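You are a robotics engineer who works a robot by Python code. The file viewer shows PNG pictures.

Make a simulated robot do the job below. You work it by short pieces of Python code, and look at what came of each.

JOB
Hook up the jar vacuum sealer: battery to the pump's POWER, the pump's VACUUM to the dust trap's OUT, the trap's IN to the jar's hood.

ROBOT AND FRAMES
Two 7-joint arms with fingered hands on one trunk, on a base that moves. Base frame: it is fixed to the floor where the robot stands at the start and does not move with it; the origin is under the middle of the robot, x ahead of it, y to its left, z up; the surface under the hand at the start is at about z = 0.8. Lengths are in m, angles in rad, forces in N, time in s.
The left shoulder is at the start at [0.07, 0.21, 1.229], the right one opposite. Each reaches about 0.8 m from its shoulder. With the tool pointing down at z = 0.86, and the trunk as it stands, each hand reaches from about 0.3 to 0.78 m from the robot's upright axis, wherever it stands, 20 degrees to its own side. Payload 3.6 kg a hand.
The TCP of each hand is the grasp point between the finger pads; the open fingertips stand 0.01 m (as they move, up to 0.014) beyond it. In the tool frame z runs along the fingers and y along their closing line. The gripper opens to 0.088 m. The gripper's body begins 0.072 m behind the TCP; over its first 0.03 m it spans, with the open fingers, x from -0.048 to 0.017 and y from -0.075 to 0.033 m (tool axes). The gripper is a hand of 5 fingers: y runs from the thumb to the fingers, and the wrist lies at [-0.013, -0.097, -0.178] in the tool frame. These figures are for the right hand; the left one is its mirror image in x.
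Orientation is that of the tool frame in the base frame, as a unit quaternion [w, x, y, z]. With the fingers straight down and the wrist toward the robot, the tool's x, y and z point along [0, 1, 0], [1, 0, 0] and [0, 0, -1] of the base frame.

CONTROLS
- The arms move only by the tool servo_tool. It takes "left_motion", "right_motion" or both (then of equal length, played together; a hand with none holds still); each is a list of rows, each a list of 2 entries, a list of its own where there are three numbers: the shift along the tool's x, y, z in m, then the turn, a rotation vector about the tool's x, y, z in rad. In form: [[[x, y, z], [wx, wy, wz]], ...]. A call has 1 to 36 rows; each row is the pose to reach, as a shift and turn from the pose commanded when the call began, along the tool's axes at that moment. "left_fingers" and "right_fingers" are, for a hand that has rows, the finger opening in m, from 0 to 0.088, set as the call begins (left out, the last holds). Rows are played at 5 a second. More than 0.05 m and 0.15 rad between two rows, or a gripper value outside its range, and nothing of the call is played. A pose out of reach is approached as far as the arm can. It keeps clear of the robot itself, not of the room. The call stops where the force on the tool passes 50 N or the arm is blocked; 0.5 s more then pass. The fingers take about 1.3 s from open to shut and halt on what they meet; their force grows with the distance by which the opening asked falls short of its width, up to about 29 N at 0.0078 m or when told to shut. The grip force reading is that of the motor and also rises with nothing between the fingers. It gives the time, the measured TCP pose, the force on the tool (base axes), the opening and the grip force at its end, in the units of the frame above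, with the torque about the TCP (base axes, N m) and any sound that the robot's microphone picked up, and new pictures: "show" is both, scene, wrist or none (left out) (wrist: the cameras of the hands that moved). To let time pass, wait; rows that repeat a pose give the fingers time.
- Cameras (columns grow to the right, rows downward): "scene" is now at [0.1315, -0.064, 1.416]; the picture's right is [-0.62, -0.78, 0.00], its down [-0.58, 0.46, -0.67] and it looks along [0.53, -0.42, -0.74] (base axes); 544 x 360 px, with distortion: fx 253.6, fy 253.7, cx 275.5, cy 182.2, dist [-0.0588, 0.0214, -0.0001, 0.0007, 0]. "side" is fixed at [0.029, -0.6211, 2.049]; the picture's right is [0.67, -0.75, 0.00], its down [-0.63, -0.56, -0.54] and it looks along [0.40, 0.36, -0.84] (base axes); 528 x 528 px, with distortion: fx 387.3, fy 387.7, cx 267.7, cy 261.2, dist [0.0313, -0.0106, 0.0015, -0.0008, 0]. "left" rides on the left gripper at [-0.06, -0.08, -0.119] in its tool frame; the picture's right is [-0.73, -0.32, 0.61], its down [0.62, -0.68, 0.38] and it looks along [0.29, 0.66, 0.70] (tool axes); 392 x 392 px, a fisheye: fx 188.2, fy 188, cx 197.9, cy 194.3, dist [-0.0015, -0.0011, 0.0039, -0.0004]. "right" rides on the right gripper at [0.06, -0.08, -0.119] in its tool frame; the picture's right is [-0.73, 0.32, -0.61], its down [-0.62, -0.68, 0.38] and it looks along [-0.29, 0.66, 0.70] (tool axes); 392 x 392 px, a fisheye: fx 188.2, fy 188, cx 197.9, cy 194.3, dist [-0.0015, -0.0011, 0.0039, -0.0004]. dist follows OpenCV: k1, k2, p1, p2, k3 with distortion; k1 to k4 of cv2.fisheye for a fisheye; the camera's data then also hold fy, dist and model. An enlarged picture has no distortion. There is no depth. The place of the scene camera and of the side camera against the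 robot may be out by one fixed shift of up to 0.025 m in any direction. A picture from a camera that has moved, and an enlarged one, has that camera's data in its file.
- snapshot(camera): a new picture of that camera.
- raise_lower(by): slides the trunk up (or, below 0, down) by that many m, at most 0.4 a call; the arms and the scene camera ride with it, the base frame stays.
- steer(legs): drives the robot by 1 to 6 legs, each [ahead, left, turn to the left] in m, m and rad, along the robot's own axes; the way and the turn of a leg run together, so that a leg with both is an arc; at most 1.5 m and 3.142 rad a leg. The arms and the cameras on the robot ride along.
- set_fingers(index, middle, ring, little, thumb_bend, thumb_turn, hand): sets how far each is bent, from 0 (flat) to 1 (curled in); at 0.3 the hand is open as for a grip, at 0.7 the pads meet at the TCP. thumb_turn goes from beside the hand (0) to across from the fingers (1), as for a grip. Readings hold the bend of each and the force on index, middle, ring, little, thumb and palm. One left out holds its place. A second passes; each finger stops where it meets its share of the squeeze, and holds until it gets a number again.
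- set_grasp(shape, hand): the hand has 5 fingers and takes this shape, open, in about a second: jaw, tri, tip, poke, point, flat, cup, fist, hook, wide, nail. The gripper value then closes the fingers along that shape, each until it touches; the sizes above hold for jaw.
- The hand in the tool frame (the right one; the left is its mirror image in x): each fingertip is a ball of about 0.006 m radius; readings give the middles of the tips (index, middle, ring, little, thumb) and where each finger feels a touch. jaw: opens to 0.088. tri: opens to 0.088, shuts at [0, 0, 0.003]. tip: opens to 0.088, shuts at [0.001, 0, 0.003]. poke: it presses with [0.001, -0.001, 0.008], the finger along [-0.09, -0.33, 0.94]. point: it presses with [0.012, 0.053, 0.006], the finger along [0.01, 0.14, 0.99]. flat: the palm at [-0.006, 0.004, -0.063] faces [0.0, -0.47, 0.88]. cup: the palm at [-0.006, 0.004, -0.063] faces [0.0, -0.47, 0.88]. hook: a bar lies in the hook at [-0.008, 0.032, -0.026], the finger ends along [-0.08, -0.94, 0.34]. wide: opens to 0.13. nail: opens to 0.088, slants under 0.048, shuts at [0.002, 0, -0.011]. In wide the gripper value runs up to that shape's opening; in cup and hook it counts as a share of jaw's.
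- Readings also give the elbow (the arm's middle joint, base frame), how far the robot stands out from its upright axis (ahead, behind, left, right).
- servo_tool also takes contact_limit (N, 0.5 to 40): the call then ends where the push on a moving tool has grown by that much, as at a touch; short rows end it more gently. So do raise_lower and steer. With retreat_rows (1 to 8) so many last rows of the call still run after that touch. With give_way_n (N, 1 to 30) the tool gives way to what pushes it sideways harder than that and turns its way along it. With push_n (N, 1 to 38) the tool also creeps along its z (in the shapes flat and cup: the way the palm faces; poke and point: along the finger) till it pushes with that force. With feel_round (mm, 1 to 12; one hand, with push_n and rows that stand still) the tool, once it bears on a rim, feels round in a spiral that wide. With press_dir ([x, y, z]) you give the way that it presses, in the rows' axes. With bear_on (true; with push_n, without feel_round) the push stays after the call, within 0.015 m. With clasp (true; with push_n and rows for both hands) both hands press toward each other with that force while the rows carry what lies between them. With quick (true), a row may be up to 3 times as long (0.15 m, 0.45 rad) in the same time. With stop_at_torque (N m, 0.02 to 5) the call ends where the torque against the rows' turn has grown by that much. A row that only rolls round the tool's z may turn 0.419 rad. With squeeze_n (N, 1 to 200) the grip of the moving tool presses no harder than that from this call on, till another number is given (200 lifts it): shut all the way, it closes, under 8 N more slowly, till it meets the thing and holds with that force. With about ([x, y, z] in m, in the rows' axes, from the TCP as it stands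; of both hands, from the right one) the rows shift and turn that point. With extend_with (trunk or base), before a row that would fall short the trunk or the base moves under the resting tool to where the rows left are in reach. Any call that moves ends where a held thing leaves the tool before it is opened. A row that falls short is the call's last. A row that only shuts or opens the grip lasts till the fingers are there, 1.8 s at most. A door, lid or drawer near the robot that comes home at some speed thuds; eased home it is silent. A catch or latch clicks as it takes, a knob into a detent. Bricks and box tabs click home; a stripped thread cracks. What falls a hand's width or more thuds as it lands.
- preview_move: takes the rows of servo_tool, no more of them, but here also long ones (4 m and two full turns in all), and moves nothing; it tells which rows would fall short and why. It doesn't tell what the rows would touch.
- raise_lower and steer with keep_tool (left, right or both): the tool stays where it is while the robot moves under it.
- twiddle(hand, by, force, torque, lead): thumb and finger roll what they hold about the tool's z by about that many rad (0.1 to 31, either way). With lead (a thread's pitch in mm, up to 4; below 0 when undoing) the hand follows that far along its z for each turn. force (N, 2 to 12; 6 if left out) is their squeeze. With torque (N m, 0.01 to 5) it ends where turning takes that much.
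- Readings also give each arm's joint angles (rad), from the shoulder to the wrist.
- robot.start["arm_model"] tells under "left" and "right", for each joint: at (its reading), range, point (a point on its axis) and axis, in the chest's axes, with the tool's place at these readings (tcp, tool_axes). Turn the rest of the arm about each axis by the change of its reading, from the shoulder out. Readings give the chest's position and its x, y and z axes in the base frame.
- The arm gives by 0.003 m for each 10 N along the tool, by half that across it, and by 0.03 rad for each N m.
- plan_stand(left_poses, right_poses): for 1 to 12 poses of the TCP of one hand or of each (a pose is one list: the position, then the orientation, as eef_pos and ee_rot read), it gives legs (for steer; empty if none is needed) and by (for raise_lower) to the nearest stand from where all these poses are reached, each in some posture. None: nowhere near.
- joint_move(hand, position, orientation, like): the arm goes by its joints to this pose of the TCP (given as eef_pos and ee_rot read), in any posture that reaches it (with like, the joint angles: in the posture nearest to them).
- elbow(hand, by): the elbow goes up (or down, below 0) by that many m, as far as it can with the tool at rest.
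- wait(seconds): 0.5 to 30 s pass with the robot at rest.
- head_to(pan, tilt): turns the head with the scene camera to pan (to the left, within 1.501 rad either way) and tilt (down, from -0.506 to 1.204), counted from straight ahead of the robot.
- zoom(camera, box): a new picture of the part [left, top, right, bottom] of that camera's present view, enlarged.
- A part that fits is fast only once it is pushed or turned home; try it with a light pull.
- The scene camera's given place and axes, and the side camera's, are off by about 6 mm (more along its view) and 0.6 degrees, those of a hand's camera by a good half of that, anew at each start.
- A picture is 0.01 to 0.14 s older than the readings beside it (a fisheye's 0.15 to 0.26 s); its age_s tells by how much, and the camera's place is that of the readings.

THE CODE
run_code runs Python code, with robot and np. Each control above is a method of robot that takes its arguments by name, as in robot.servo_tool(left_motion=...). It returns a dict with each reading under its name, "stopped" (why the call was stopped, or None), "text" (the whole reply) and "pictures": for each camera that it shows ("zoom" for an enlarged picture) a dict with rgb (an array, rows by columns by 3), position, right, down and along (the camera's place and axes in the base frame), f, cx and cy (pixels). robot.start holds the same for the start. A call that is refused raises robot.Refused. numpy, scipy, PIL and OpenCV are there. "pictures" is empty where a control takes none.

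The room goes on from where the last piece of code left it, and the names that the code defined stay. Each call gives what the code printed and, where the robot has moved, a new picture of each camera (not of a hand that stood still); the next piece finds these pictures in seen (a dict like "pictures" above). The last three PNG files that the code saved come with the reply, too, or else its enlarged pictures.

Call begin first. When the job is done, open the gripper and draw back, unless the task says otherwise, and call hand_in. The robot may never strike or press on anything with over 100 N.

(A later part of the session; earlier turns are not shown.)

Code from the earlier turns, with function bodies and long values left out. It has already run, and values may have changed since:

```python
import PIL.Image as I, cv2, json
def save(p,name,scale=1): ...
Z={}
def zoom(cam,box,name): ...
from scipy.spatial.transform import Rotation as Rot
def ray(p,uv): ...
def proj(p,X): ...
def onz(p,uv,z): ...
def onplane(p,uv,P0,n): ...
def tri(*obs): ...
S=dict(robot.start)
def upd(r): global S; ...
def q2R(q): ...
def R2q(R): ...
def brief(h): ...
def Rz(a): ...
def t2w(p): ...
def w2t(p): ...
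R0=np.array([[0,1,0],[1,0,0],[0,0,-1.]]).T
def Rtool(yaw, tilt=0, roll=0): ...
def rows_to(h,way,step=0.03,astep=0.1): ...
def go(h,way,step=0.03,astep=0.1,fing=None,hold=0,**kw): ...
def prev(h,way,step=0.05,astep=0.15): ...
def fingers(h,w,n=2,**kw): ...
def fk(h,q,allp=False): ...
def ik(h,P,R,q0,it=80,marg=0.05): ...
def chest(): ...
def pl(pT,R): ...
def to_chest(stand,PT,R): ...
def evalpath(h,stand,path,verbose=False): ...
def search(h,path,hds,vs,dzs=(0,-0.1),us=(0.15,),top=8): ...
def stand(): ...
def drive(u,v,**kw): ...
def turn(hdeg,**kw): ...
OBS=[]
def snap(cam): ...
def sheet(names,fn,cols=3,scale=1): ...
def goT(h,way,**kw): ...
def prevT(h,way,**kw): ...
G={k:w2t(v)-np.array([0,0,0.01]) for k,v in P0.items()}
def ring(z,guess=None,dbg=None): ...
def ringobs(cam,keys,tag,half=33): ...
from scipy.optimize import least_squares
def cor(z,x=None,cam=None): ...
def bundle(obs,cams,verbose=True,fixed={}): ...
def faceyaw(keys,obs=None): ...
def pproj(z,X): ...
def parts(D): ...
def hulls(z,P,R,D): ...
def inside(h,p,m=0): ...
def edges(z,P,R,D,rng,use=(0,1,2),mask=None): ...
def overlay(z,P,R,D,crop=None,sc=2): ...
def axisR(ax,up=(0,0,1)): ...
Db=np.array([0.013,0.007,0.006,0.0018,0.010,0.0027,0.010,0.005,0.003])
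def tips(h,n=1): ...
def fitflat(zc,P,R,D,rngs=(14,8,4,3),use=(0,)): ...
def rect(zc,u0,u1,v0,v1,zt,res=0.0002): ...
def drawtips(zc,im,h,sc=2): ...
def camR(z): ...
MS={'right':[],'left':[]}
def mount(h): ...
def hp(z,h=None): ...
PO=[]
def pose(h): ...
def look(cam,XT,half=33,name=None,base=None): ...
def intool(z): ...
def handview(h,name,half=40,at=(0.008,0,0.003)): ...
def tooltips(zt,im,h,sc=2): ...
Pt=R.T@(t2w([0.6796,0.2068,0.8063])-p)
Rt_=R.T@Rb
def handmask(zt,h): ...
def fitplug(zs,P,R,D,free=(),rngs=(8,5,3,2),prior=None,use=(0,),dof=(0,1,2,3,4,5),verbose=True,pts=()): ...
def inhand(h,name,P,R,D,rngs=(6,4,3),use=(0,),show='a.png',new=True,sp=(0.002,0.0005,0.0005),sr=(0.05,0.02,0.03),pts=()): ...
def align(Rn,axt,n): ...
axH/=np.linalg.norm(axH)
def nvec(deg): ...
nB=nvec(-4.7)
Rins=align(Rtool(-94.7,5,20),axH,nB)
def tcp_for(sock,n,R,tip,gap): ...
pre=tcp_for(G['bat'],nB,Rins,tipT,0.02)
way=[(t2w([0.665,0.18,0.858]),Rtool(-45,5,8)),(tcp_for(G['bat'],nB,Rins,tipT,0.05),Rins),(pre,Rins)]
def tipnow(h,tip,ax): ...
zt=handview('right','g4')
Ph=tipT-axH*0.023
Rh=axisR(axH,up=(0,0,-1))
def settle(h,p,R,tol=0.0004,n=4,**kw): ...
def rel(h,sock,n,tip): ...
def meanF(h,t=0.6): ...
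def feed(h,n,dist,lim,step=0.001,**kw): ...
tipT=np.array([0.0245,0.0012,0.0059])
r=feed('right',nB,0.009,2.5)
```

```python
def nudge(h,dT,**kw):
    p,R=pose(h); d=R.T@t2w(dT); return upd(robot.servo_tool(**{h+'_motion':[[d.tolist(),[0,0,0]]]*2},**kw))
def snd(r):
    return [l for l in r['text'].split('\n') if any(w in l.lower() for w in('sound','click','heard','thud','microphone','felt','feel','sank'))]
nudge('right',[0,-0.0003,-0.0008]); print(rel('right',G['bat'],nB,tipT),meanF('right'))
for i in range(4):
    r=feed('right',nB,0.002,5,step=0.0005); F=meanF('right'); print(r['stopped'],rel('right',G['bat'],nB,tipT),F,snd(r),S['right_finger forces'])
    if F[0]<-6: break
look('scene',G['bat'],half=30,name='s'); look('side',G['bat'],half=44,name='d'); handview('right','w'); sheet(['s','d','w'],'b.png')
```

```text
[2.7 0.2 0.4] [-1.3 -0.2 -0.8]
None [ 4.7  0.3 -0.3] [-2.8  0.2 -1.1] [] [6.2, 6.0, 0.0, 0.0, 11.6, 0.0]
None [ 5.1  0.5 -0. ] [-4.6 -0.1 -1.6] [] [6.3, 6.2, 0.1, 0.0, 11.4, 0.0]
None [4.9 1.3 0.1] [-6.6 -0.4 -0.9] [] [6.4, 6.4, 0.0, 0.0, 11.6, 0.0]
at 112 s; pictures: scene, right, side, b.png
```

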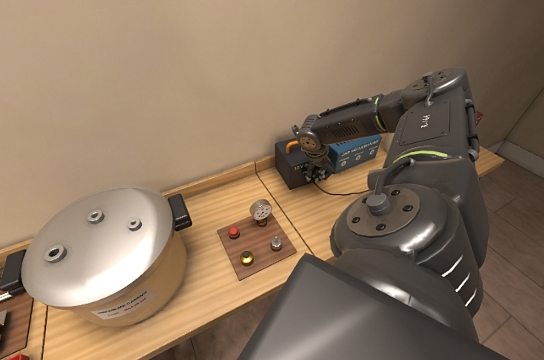

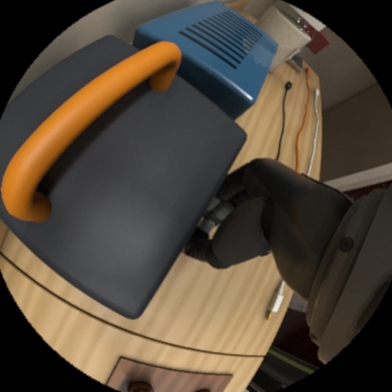

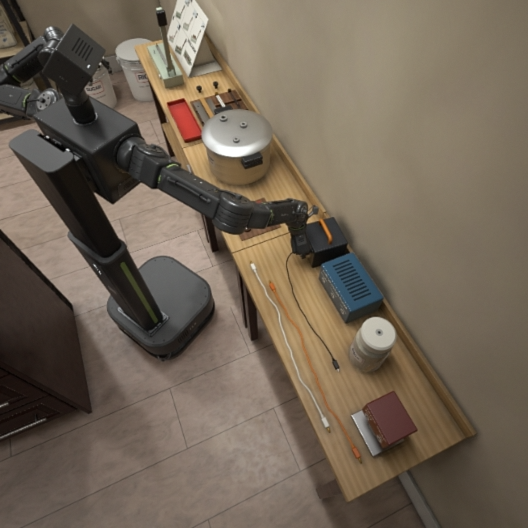

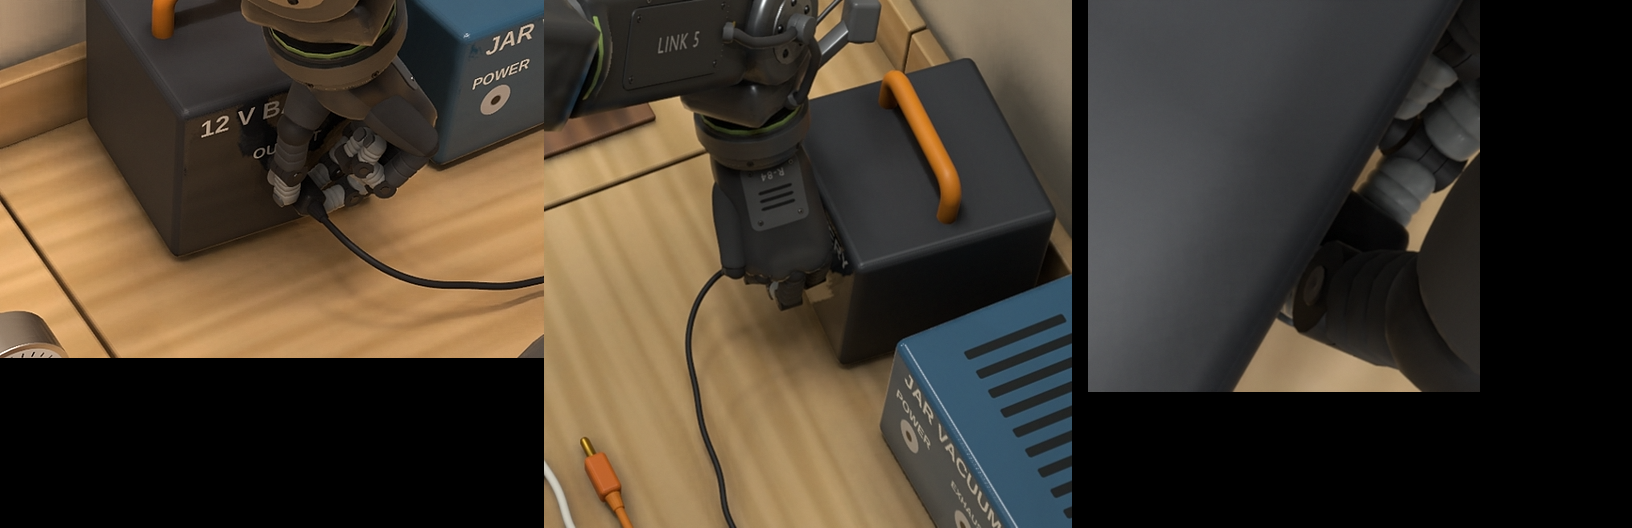

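```python
print(tipnow('right',tipT,axH))
nudge('right',-0.0045*w2t(nB)); print('eased',rel('right',G['bat'],nB,tipT),meanF('right'))
for d in ([0,0.002,0],[0,-0.004,0],[0,0.002,0],[0,0,0.002],[0,0,-0.004],[0,0,0.002]):
    nudge('right',d); F=meanF('right',1.0); print(d,rel('right',G['bat'],nB,tipT),F)
handview('right','w'); look('scene',G['bat'],half=30,name='s'); sheet(['s','w'],'b.png')
```

```text
(array([0.7485, 0.1438, 0.8515]), array([ 0.9967, -0.0816, -0.0018]))
eased [ 5.   1.6 -1.2] [ 1.7 -0.2 -0.9]
[0, 0.002, 0] [ 4.4  2.7 -0.6] [ 1.2 -1.7 -1. ]
[0, -0.004, 0] [ 4.1 -0.7 -0.9] [ 3.5  0.9 -1.1]
[0, 0.002, 0] [ 3.4  0.5 -0.9] [ 2.7  0.4 -1. ]
[0, 0, 0.002] [4.5 0.7 2.1] [ 2.9 -0.3 -1.9]
[0, 0, -0.004] [ 3.3  0.5 -1.9] [-1.6 -0.7  0.1]
[0, 0, 0.002] [ 3.7  2.1 -0.3] [-0.8 -1.  -0.8]
at 124 s; pictures: scene, side, b.png
```

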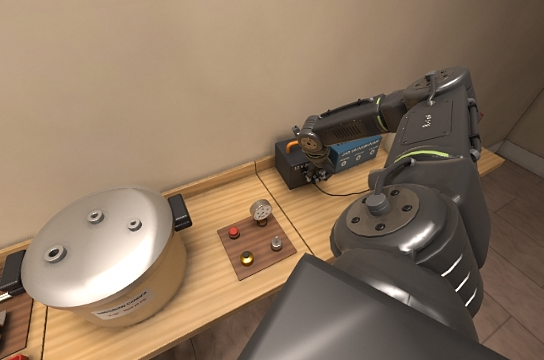

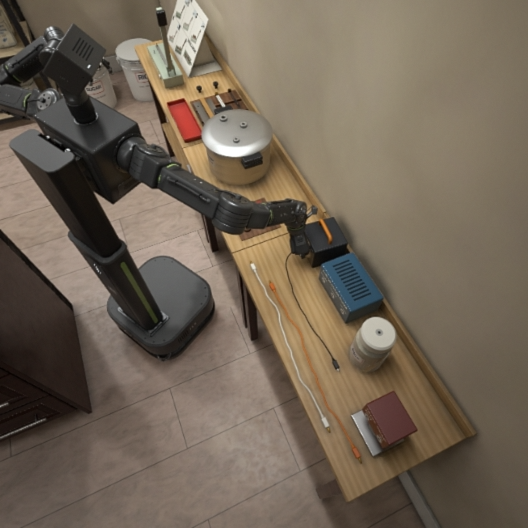

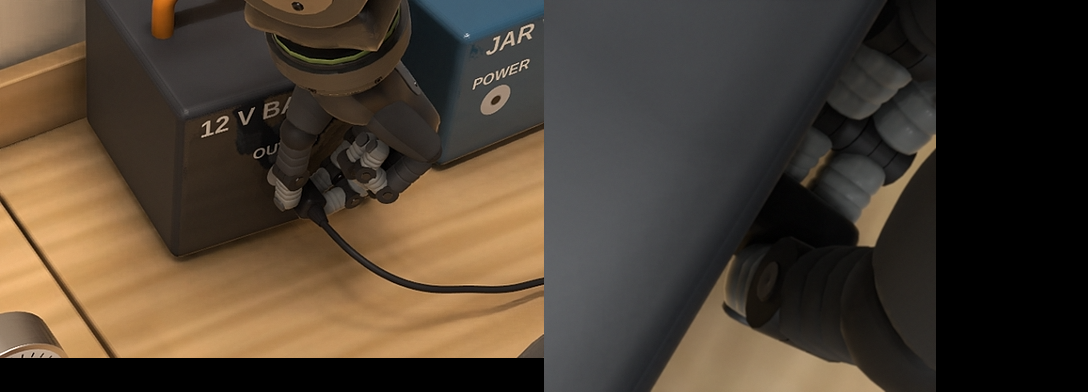

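```python
nudge('right',[0,-0.001,-0.0015]); print(rel('right',G['bat'],nB,tipT),meanF('right'))
def push(h,n,F,k=8,**kw):
    p,R=pose(h); r=upd(robot.servo_tool(**{h+'_motion':[[[0,0,0],[0,0,0]]]*k},push_n=F,press_dir=(R.T@n).tolist(),**kw)); return r
for F in (7,10):
    r=push('right',nB,F); print(F,r['stopped'],rel('right',G['bat'],nB,tipT),w2t(r['right_force']),snd(r),S['right_finger forces'],S['right_moment'])
print(r['text'][-900:])
handview('right','w'); look('scene',G['bat'],half=30,name='s');look('side',G['bat'],half=44,name='d'); sheet(['s','d','w'],'b.png')
```

```text
[ 3.7  1.6 -0.7] [-1.8  0.6 -0.2]
7 None [ 5.3  0.4 -0.8] [-4.5973  0.394   0.    ] [] [5.1, 7.3, 0.0, 0.0, 12.3, 0.1] [-0.01, 0.01, 0.06]
10 None [ 8.2  0.6 -1.3] [-8.808   0.1959 -0.7   ] [] [5.0, 7.2, 0.1, 0.0, 12.3, 0.0] [0.05, 0.03, 0.04]
.05, 0.03, 0.04]
right_width: 0.0078
right_gripper_force: 12.3
right_shape: tri
right_bend: [0.67, 0.67, 1.0, 1.0, 0.66, 1.0]
right_finger forces: [5.0, 7.2, 0.1, 0.0, 12.3, 0.0]
right_fingertips: [[0.0065, 0.01, 0.0028], [-0.0069, 0.0098, 0.0027], [-0.0207, -0.0048, -0.0549], [-0.0312, -0.0058, -0.0596], [-0.0016, -0.0122, 0.0025]]
right_touch: [[0.0063, 0.0059, 0.003], [-0.0076, 0.0059, 0.0038], -, -, [-0.0005, -0.0082, 0.0028]]
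right_joint angles: [0.923, 1.616, -1.55, 1.527, 1.29, -1.065, 2.283]
right_elbow: [0.4754, -0.0987, 1.219]
right joints allow a turn about the tool's z of: [0.698, -1.92]
trunk travel left (down, up): [-0.765, 0.175]
robot x, y, heading: [0.351, 0.4089, 0.089]
stands out: [0.423, 0.267, 0.574, 0.666]
chest position: [0.3481, 0.4111, 1.228]
chest axes: [[0.9965, 0.0837, 0.0003], [-0.0837, 0.9965, -0.0005], [-0.0003, 0.0004, 1.0]]
head pan, tilt: [-1.002, 0.799]
at 129 s; pictures: scene, side, b.png
```

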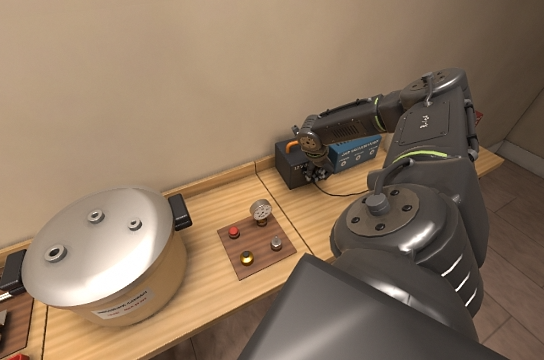

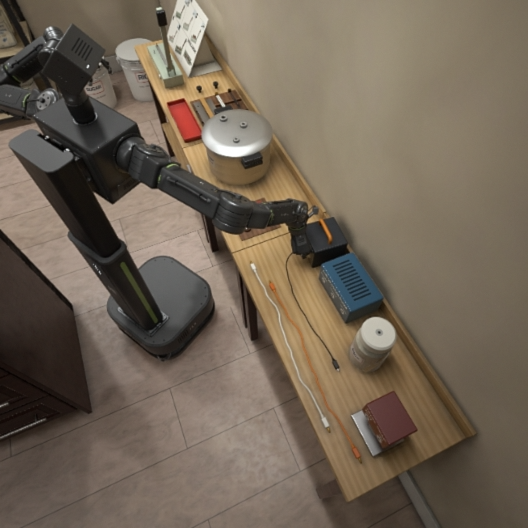

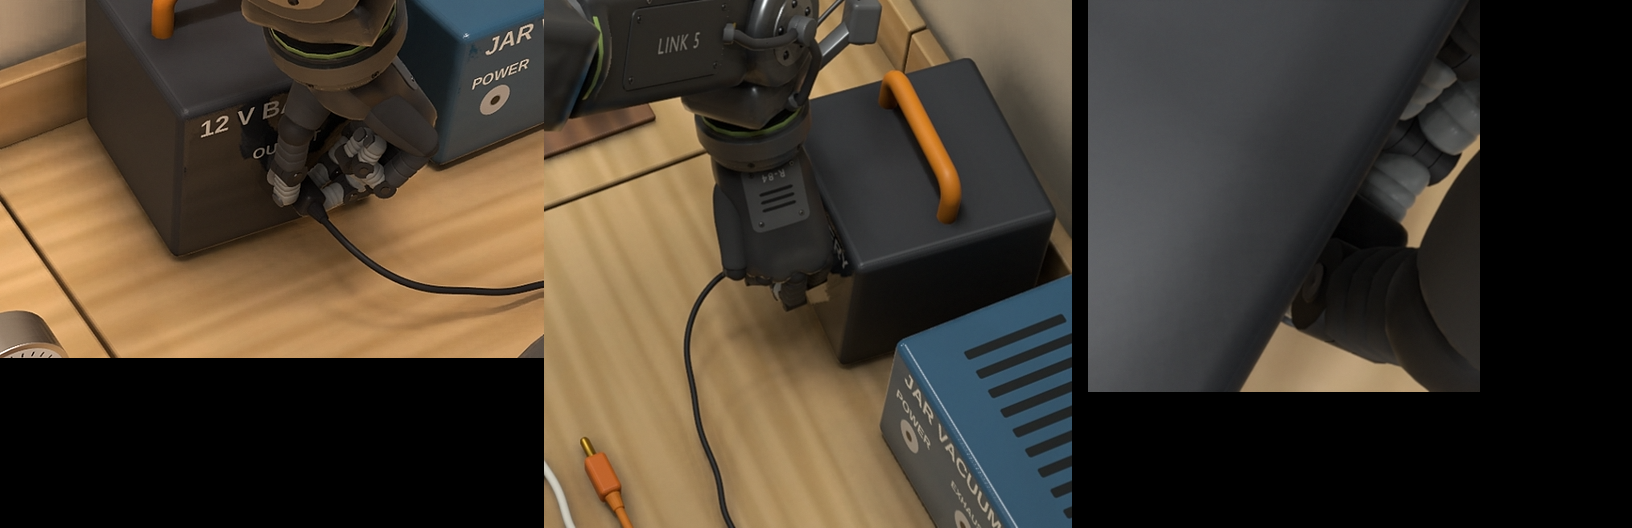

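```python
def same(cam,XT,half,name,box={}):
    key=(cam,tuple(np.round(XT,3)),half,tuple(np.round(S['robot x, y, heading'],2)),tuple(np.round(S['head pan, tilt'],1)))
    return look(cam,XT,half=half,name=name)
look('scene',G['bat'],half=30,name='s0'); handview('right','w0')
r=push('right',nB,12.5,k=10); print(r['stopped'],rel('right',G['bat'],nB,tipT),w2t(r['right_force']),snd(r),S['right_finger forces'],S['right_moment'],meanF('right'))
look('scene',G['bat'],half=30,name='s1'); handview('right','w1')
sheet(['s0','s1','w0','w1'],'a.png',cols=2)
```

```text
None [11.  -0.5 -0.4] [-8.0041  1.7845 -0.9   ] ['heard: snap'] [5.5, 6.6, 0.0, 0.1, 12.6, 0.0] [0.02, 0.0, 0.01] [-8.1  2.1  0. ]
at 132 s; pictures: scene, right, side, a.png
```

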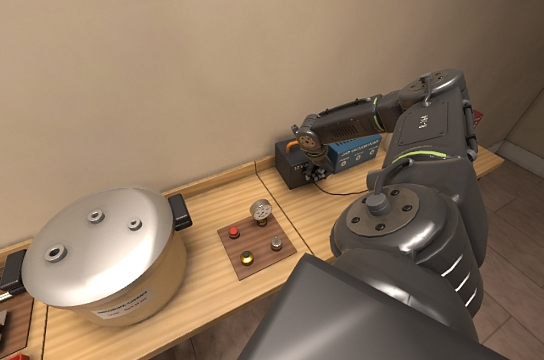

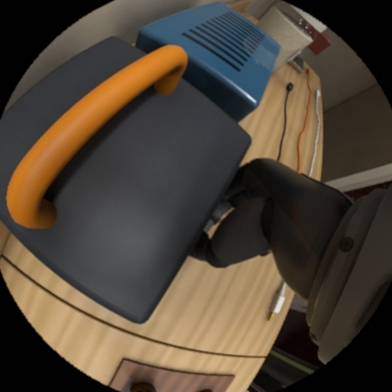

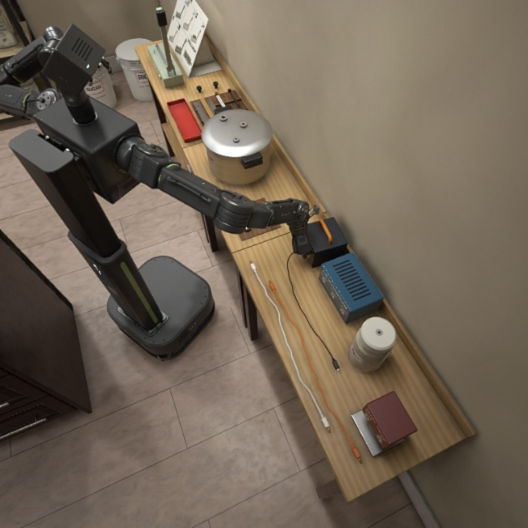

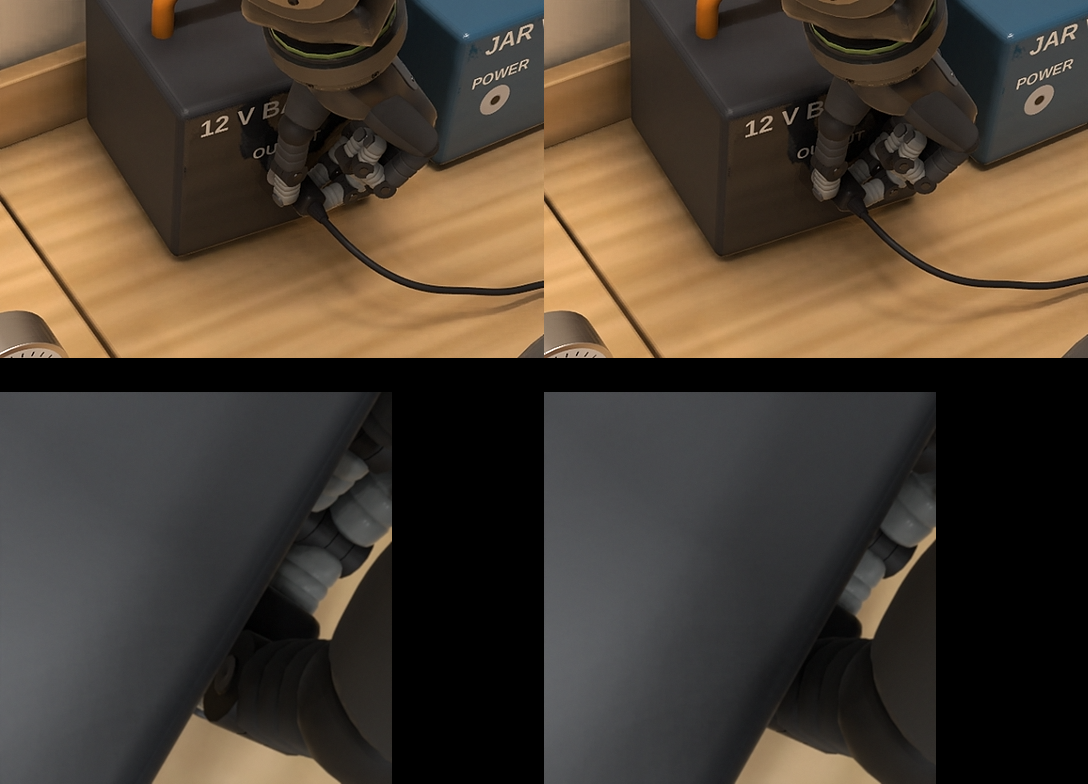

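```python
def release(h,n,back=0.004,w=0.03,up=0.05):
    nudge(h,-back*w2t(n)); print('eased',meanF(h))
    fingers(h,w,n=6); print('open',meanF(h))
    p,R=pose(h); r=go(h,[(p-n*0.004-R[:,2]*0.02,R),(p-n*0.025-R[:,2]*up,R)],step=0.006,contact_limit=4); brief(h)
release('right',nB)
goT('right',[([0.63,0.14,0.92],Rtool(-60,5,10)),([0.64,0.06,0.90],Rtool(-20,5,5))],step=0.02); upd(robot.wait(seconds=0.6))
z=look('right',G['bat']-[0.015,0,0],half=33,name='c1'); zc=cor(z)
Rp=axisR(nB)@Rot.from_euler('x',np.radians(22)).as_matrix()
look('scene',G['bat'],half=30,name='s'); look('side',G['bat'],half=44,name='d'); sheet(['s','d'],'b.png')
I.fromarray(overlay(zc,t2w(G['bat'])-nB*0.013,Rp,Db)).save('a.png')
```

```text
eased [-2.6  1.3 -0.1]
open [ 0.2 -0.3  0.3]
right T [0.6984 0.1295 0.9005] F [0.1, 0.2, 0.0] M [-0.02, 0.0, -0.02] w 0.0298 g 0.0 stop None
right T [0.6375 0.0594 0.9015] F [0.3, 0.5, -0.2] M [0.0, 0.02, 0.02] w 0.0298 g 0.1 stop None
at 143 s; pictures: scene, right, side, b.png, a.png
```

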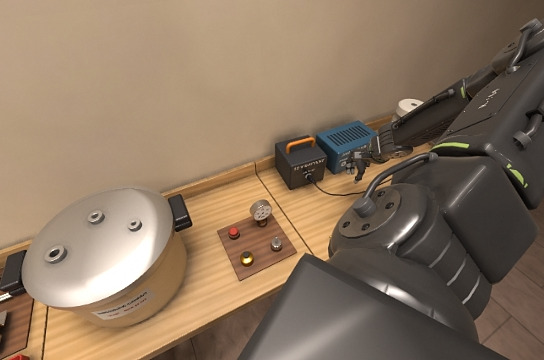

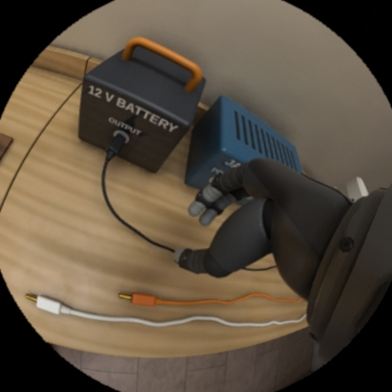

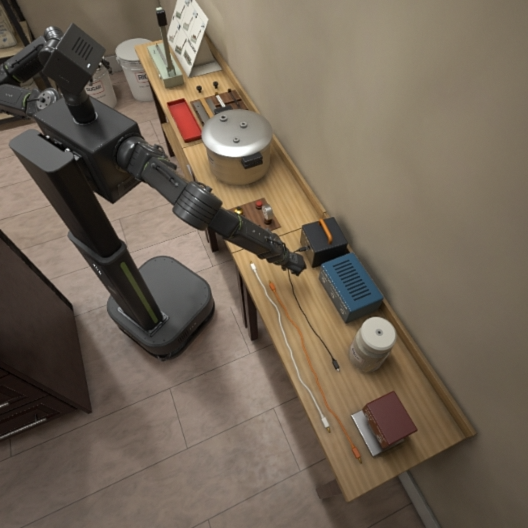

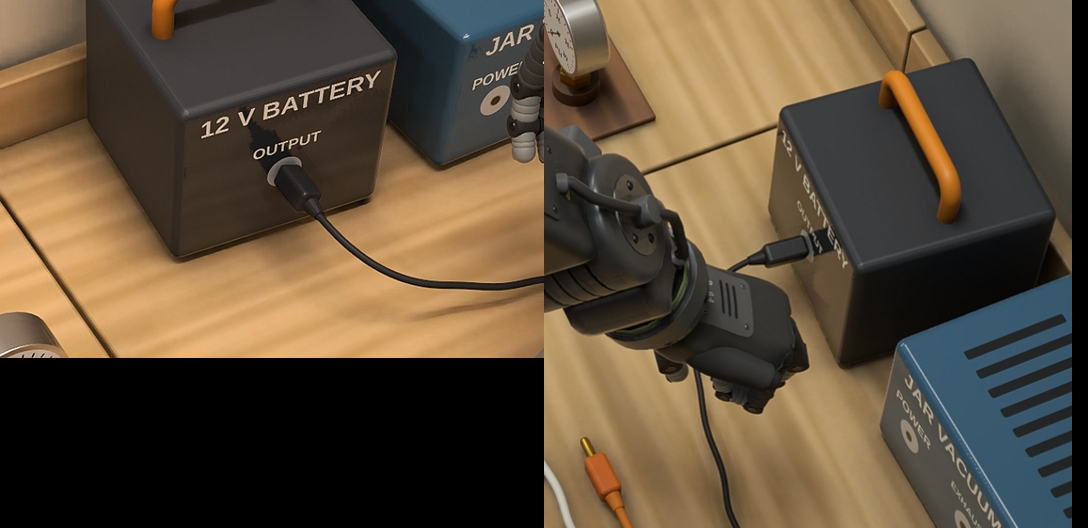

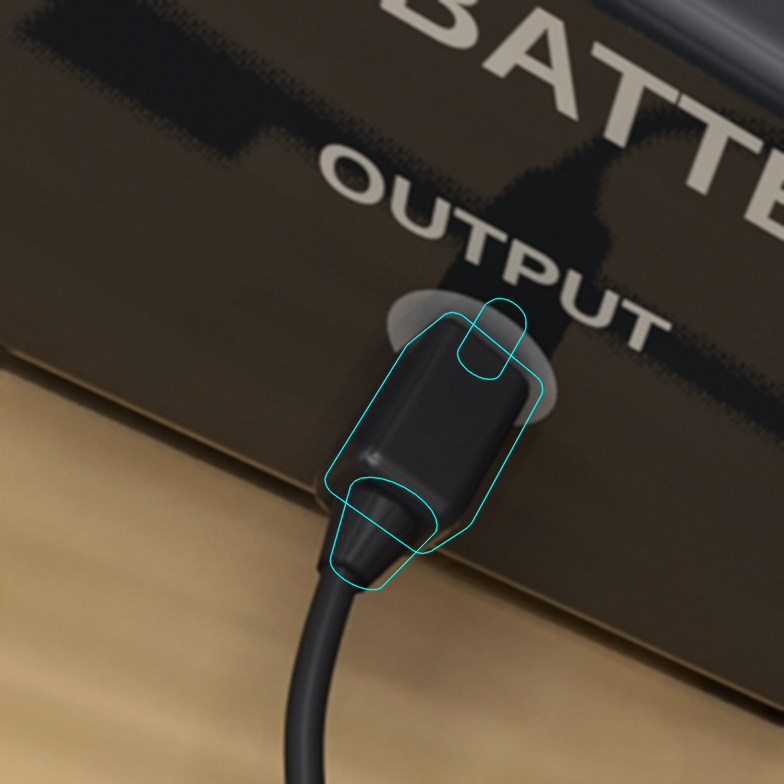

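```python
def rob2w(p):
    x,y,hd=S['robot x, y, heading']; return Rz(hd)@np.array(p,float)+[x,y,0]
def Rrob(): return Rz(S['robot x, y, heading'][2])@R0
way=[(t2w([0.60,0.1,1.02]),Rtool(0,0,0)),(rob2w([0.35,-0.46,1.10]),Rrob())]
prev('right',way); go('right',way); brief('right')
for tl in(-5,):
    print(w2t(Rtool(0,tl)[:,2]),w2t(Rtool(90,tl,20)[:,2]))
    path=[([0.645,-0.272,0.811],Rtool(0,tl,-2)),([0.64,-0.2,0.86],Rtool(30,tl,5)),([0.66,-0.1,0.86],Rtool(70,tl,15)),([0.68,0,0.85],Rtool(90,tl,20)),([0.726,0.0,0.85],Rtool(90,tl,20))]
    search('left',path,(-15,-25,-35,-45),(-0.35,-0.4,-0.45,-0.5,-0.55),dzs=(0,),top=12)
```

```text
every row is in reach
right fingertips at the last pose, as now bent (base frame): [[0.763, -0.009, 1.094], [0.764, -0.023, 1.094], [0.739, -0.04, 1.145], [0.739, -0.05, 1.15], [0.721, -0.02, 1.096]]
right T [0.6801 0.2974 1.1   ] F [-0.3, 0.1, 1.0] M [0.01, 0.0, -0.03] w 0.0298 g 0.0 stop None
[-0.     -0.0872 -0.9962] [ 0.0819 -0.342  -0.9361]
0.45 (0.15, -0.55, -25, 0) (array([ 0.61,  1.64, -1.62,  2.  , -0.17, -0.57,  2.13]), array([ 0.54,  1.51, -1.23,  0.92,  1.65, -0.87,  1.5 ]))
0.36 (0.15, -0.5, -25, 0) (array([ 0.46,  1.56, -1.41,  2.07, -0.06, -0.72,  2.01]), array([ 0.49,  1.57, -1.16,  1.17,  1.49, -0.89,  1.76]))
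0.34 (0.15, -0.5, -35, 0) (array([ 0.8 ,  1.73, -1.93,  2.1 , -0.29, -0.71,  2.34]), array([ 0.55,  1.73, -1.59,  1.17,  1.86, -0.64,  1.65]))
0.32 (0.15, -0.55, -35, 0) (array([ 1.13,  1.85, -2.25,  2.01, -0.38, -0.54,  2.32]), array([ 0.61,  1.65, -1.74,  0.9 ,  2.18, -0.65,  1.3 ]))
0.3 (0.15, -0.45, -25, 0) (array([ 0.3 ,  1.43, -1.17,  2.11,  0.04, -0.88,  1.88]), array([ 0.35,  1.58, -0.99,  1.35,  1.36, -0.95,  1.96]))
0.27 (0.15, -0.55, -15, 0) (array([ 0.07,  1.42, -0.83,  1.95,  0.2 , -0.62,  1.55]), array([ 0.6 ,  1.22, -0.78,  0.85,  1.14, -1.14,  1.48]))
0.26 (0.15, -0.45, -35, 0) (array([ 0.64,  1.62, -1.71,  2.16, -0.16, -0.86,  2.25]), array([ 0.52,  1.77, -1.48,  1.37,  1.62, -0.68,  1.93]))
0.26 (0.15, -0.45, -45, 0) (array([ 0.93,  1.79, -2.17,  2.17, -0.34, -0.84,  2.47]), array([ 0.64,  1.88, -1.88,  1.33,  1.94, -0.48,  1.74]))
0.22 (0.15, -0.5, -15, 0) (array([-0.  ,  1.25, -0.67,  2.01,  0.23, -0.8 ,  1.39]), array([ 0.5 ,  1.26, -0.73,  1.1 ,  1.09, -1.2 ,  1.69]))
0.21 (0.15, -0.4, -35, 0) (array([ 0.49,  1.51, -1.48,  2.19, -0.05, -1.  ,  2.15]), array([ 0.48,  1.78, -1.38,  1.52,  1.45, -0.76,  2.15]))
0.18 (0.15, -0.4, -45, 0) (array([ 0.72,  1.67, -1.9 ,  2.22, -0.21, -0.98,  2.43]), array([ 0.54,  1.9 , -1.73,  1.51,  1.66, -0.52,  2.07]))
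0.17 (0.15, -0.4, -25, 0) (array([ 0.17,  1.26, -0.95,  2.13,  0.09, -1.04,  1.72]), array([ 0.17,  1.55, -0.75,  1.49,  1.24, -1.04,  2.13]))
at 146 s; pictures: scene, right, side
```

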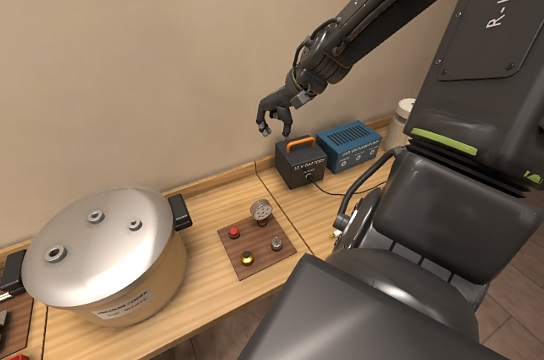

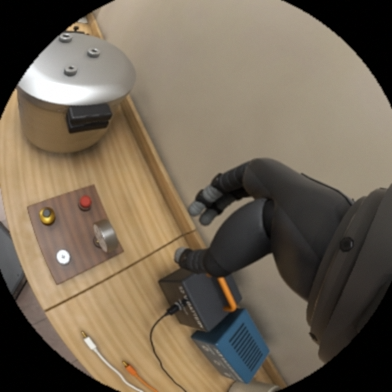

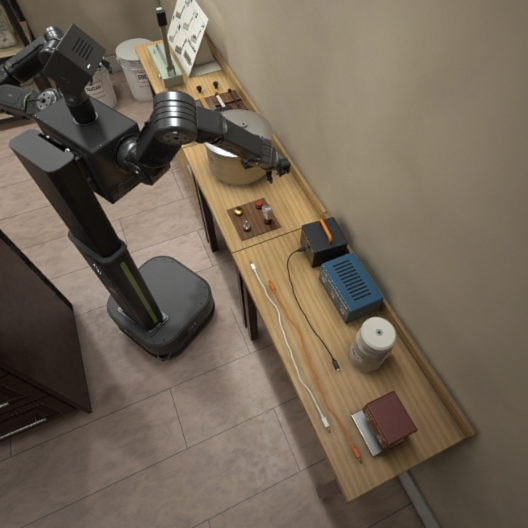

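```python
print(S['right_joint angles'])
r=upd(robot.joint_move(hand='left',position=rob2w([0.35,0.46,1.12]).tolist(),orientation=R2q(Rrob()),like=list(S['right_joint angles']))); brief('left'); print(S['left_joint angles'],S['left_elbow'])
drive(0.11,-0.1); turn(0)
r=upd(robot.head_to(pan=-0.9,tilt=0.9)); save(r['pictures']['scene'],'a.png',2); pq=r['pictures']['scene']
```

```text
[0.12, 2.567, -0.812, 2.183, 0.155, 0.208, 2.033]
left T [0.2187 1.0916 1.1199] F [1.2, 0.1, 0.2] M [0.03, -0.04, -0.02] w 0.0865 g 0.2 stop None
[0.241, 2.566, -0.82, 2.185, -0.199, 0.269, 2.375] [0.3427, 0.807, 1.4725]
stand (np.float64(0.1078), np.float64(-0.1034), np.float64(29.58), 0.0) None
stand (np.float64(0.1065), np.float64(-0.1021), np.float64(-0.04), -0.0) None
at 157 s; pictures: scene, right, left, side, a.png
```

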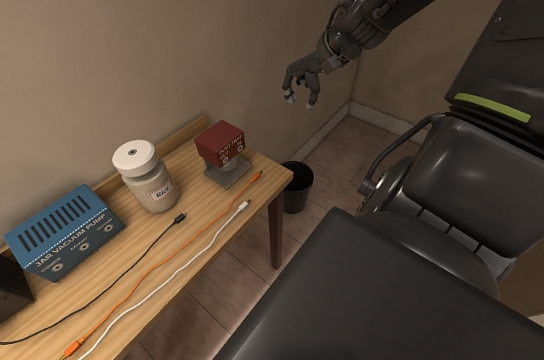

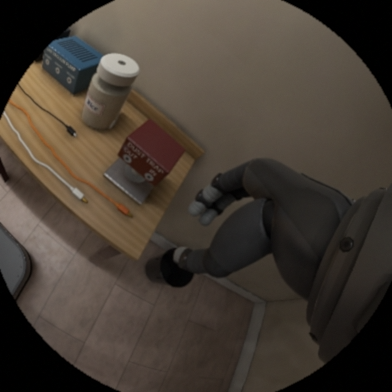

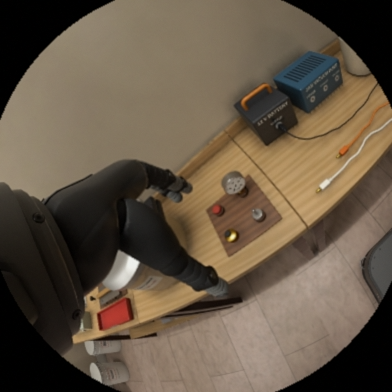

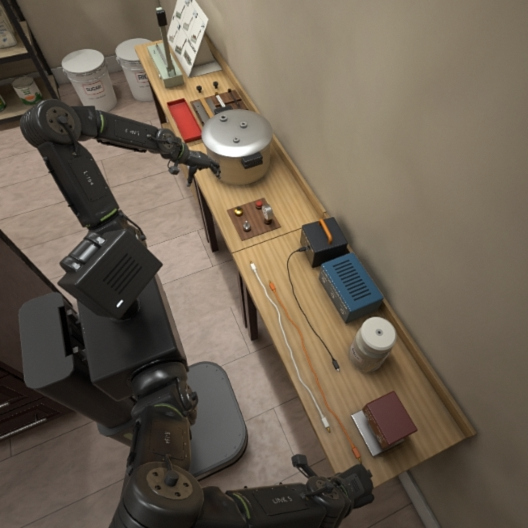

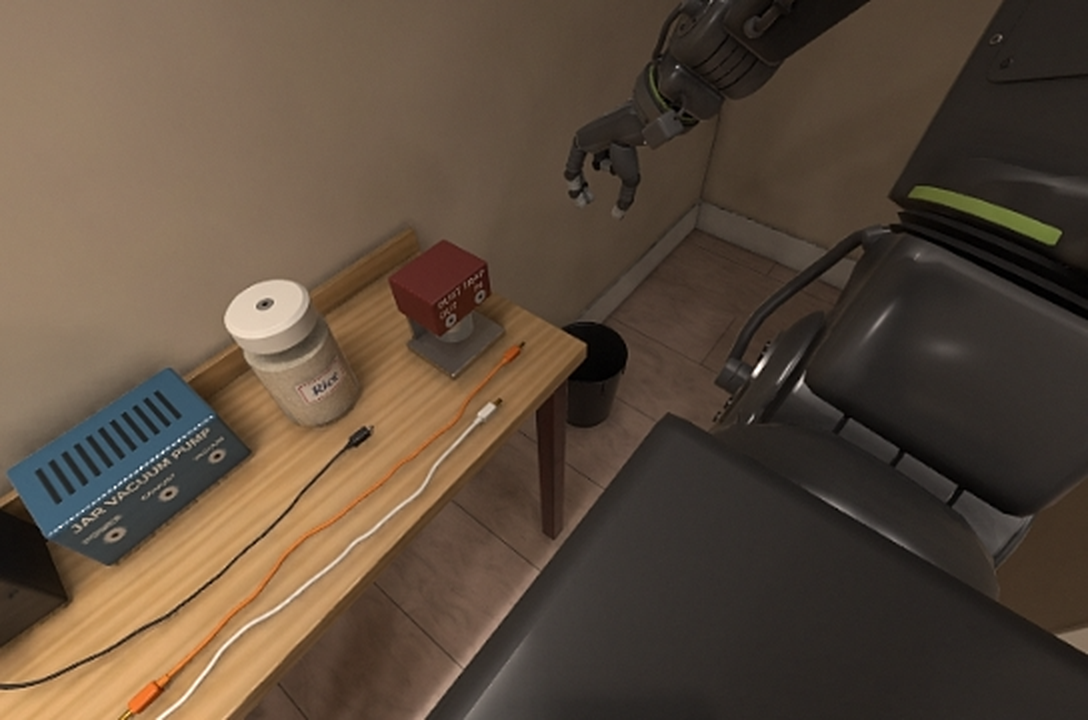

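```python
print(w2t(onz(pq,(276,268),0)),w2t(onz(pq,(295,212),0)))
drive(0.14,-0.5); turn(-28); upd(robot.head_to(pan=0.7,tilt=0.85)); brief('left')
G['out']=np.array([0.632,-0.455,0.90]); G['in']=np.array([0.632,-0.51,0.90]); G['hood']=np.array([0.752,-0.278,0.99])
views=[([0.58,-0.15,1.05],Rtool(0,-5)),([0.58,-0.02,0.93],Rtool(20,-15)),([0.56,-0.08,0.92],Rtool(50,-22,15)),([0.56,-0.15,0.95],Rtool(75,-20,20))]
prevT('left',views)
```

```text
[ 0.5251 -0.572   0.    ] [ 0.6574 -0.9375  0.    ]
stand (np.float64(0.1401), np.float64(-0.501), np.float64(-0.04), 0.0) None
stand (np.float64(0.1403), np.float64(-0.4954), np.float64(-28.0), -0.001) None
left T [ 0.6647 -0.2559  1.1209] F [-0.3, 0.3, 0.7] M [0.01, 0.0, 0.03] w 0.0865 g 0.0 stop None
left hand would fall short: row 4 (row 4: joint 2, 7 at its end (1 is at the shoulder); short by 0.028 m and 0.087 rad; another posture of the arm reaches the last pose; with extend_with the robot looks for a place from which the rows are in reach)
left fingertips at the last pose, as now bent (base frame): [[0.483, -0.347, 0.934], [0.473, -0.338, 0.928], [0.423, -0.343, 0.984], [0.415, -0.335, 0.987], [0.409, -0.406, 0.964]]
at 163 s; pictures: scene, right, left, side
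```

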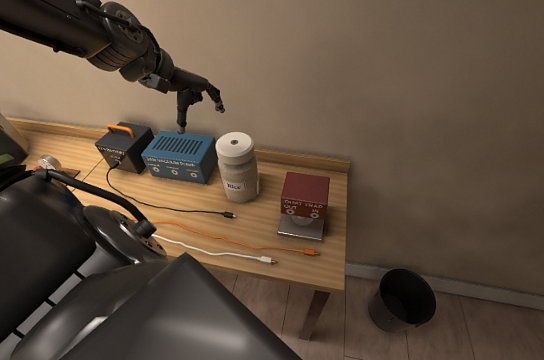

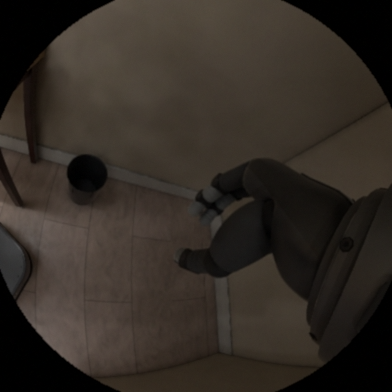

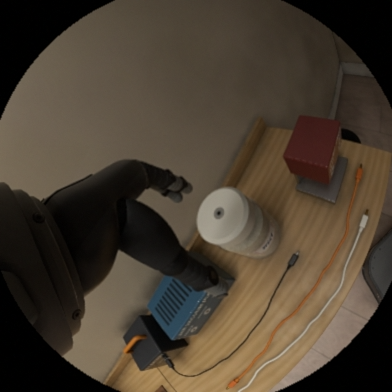

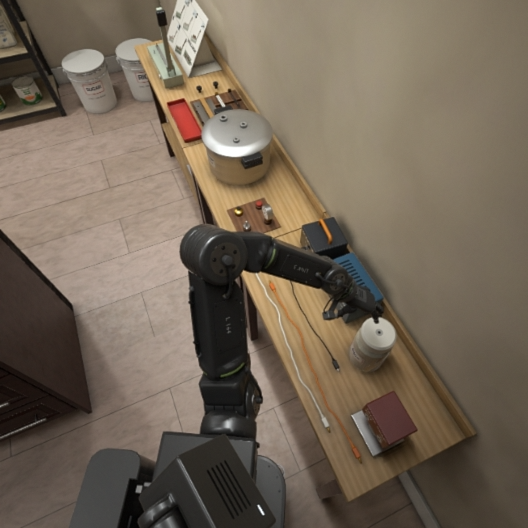

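```python
views=[([0.64,-0.12,1.05],Rtool(-20,-5)),([0.61,0.02,0.93],Rtool(0,-12)),([0.58,0.0,0.91],Rtool(35,-22,10)),([0.58,-0.03,0.94],Rtool(65,-18,20)),([0.63,0.03,0.90],Rtool(35,-5,10)),([0.63,-0.13,0.91],Rtool(0,-5,0))]
for i in range(1,len(views)+1):
    try: prevT('left',views[:i])
    except Exception as e: print(e)
```

```text
every row is in reach
left fingertips at the last pose, as now bent (base frame): [[0.558, -0.419, 1.048], [0.569, -0.41, 1.046], [0.542, -0.358, 1.093], [0.549, -0.35, 1.098], [0.493, -0.344, 1.048]]
every row is in reach
left fingertips at the last pose, as now bent (base frame): [[0.602, -0.267, 0.929], [0.609, -0.256, 0.925], [0.568, -0.21, 0.97], [0.572, -0.2, 0.974], [0.515, -0.219, 0.928]]
every row is in reach
left fingertips at the last pose, as now bent (base frame): [[0.574, -0.248, 0.902], [0.573, -0.235, 0.896], [0.521, -0.209, 0.944], [0.519, -0.198, 0.946], [0.476, -0.251, 0.916]]
every row is in reach
left fingertips at the last pose, as now bent (base frame): [[0.555, -0.253, 0.924], [0.547, -0.243, 0.918], [0.498, -0.24, 0.976], [0.492, -0.231, 0.978], [0.473, -0.299, 0.954]]
every row is in reach
left fingertips at the last pose, as now bent (base frame): [[0.632, -0.239, 0.889], [0.63, -0.225, 0.887], [0.581, -0.215, 0.943], [0.579, -0.204, 0.949], [0.534, -0.248, 0.907]]
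every row is in reach
left fingertips at the last pose, as now bent (base frame): [[0.557, -0.412, 0.908], [0.564, -0.4, 0.906], [0.521, -0.359, 0.953], [0.524, -0.35, 0.958], [0.47, -0.364, 0.908]]
at 163 s; pictures: scene, side
```

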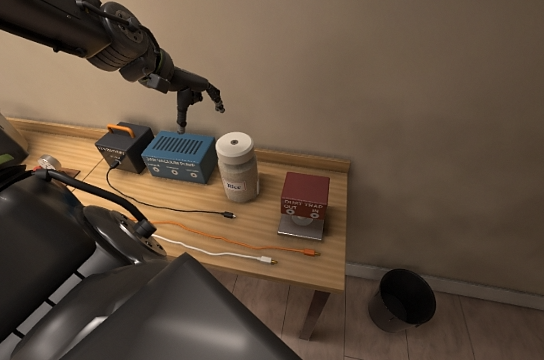

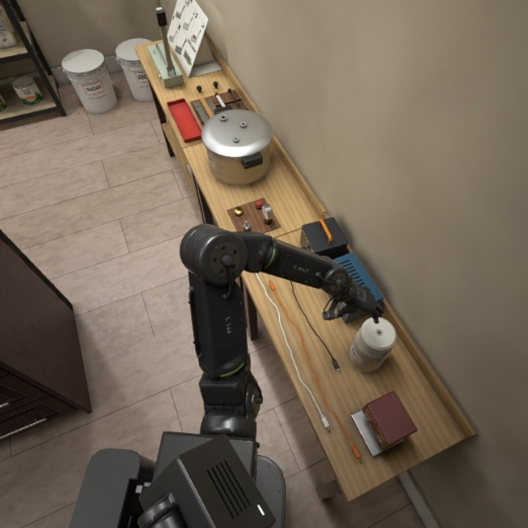

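```python
G['blkR']=np.array([0.645,-0.272,0.8065])
look('left',G['hood'],name='L0hood')
allims=[]
for i,v in enumerate(views):
    goT('left',[v],fing=0.032); upd(robot.wait(seconds=0.6))
    z=snap('left'); p,R=np.array(S['left_eef_pos']),q2R(S['left_ee_rot']); MS['left'].append((R.T@(z['position']-p),R.T@camR(z)))
    allims+=ringobs('left',['power','exh','vac'],'L%d'%(i+1))
    look('left',G['blkR'],name='L%dblkR'%(i+1))
    if i==0: look('left',G['hood'],name='L1hood')
C_,X=bundle(OBS+PO,['right','left'])
sheet(allims,'a.png',cols=6,scale=0.5)
sheet(['L%dblkR'%i for i in range(1,7)]+['L0hood','L1hood'],'b.png',cols=4,scale=0.8)
```

```text
left T [ 0.6399 -0.1208  1.0497] F [-0.2, -0.2, -0.6] M [-0.01, 0.0, -0.02] w 0.0316 g 0.0 stop None
L1 power [186.  177.7] 0.0062 | L1 vac [169.1 181.9] 0.0051 | 
left T [0.6087 0.0196 0.9305] F [-0.3, -0.3, -0.5] M [0.01, 0.02, 0.01] w 0.0317 g 0.1 stop None
L2 power [172.4 206.7] 0.0059 | L2 exh [162.  215.5] 0.0053 | L2 vac [153.9 223.4] 0.0044 | 
left T [ 0.5819 -0.0018  0.91  ] F [0.2, -0.6, 0.6] M [-0.01, 0.04, -0.02] w 0.0317 g 0.1 stop None
L3 power [172.3 214.1] 0.0032 | L3 exh [162.4 218.3] 0.0024 | L3 vac [155.3 221.3] 0.0012 | 
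left T [ 0.5788 -0.03    0.9401] F [-0.7, 0.5, -0.4] M [0.02, 0.02, -0.01] w 0.0317 g 0.0 stop None
L4 power [158.3 226.9] 0.005 | L4 exh [154.  224.9] 0.0039 | L4 vac [151.6 217.7] 0.0029 | 
left T [0.6305 0.0311 0.899 ] F [-0.2, 0.0, -0.2] M [0.03, 0.01, 0.02] w 0.0317 g 0.1 stop None
L5 power [153.2 224. ] 0.0052 | L5 exh [142.2 228.5] 0.0038 | L5 vac [195.4 337.4] 0.002 | 
left T [ 0.626  -0.131   0.9102] F [0.3, 0.3, -0.1] M [-0.03, -0.01, 0.01] w 0.0317 g 0.1 stop None
L6 vac [181.2 201.5] 0.0037 | 
right [ 0.001  -0.0018  0.0018  0.0067 -0.0024 -0.0033] sd [0.001  0.0007 0.0008 0.0023 0.0028 0.0014]
left [ 0.0042 -0.0026 -0.0012  0.0007  0.001  -0.0003] sd [0.0012 0.0009 0.0009 0.0028 0.0034 0.0026]
bat [0.7428 0.1428 0.854 ] sd [0.0009 0.0004 0.0012]
exh [ 0.7413 -0.0648  0.8478] sd [0.0007 0.0005 0.0011]
pb [0.6791 0.2057 0.809 ] sd [0.0007 0.0004 0.0012]
power [0.7406 0.0009 0.8481] sd [0.0006 0.0004 0.001 ]
vac [ 0.7421 -0.1306  0.8475] sd [0.0007 0.0005 0.0011]
res [0.5 0.8 0.9 0.9 1.1 1.  1.2 1.2 1.1 1.  0.9 0.4 0.5 0.3 0.2 1.5 0.6 0.6 0.5 0.2 0.1 0.7 0.4 0.9 0.9 0.8 2.5 2.6 2.7 1.2 0.9 1.  0.5 0.4 0.8 1.4 1.7
 1.9 0.5 1.7 0.2 1.1 0.9 2.1 0.9]
at 179 s; pictures: scene, left, side, a.png, b.png
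```

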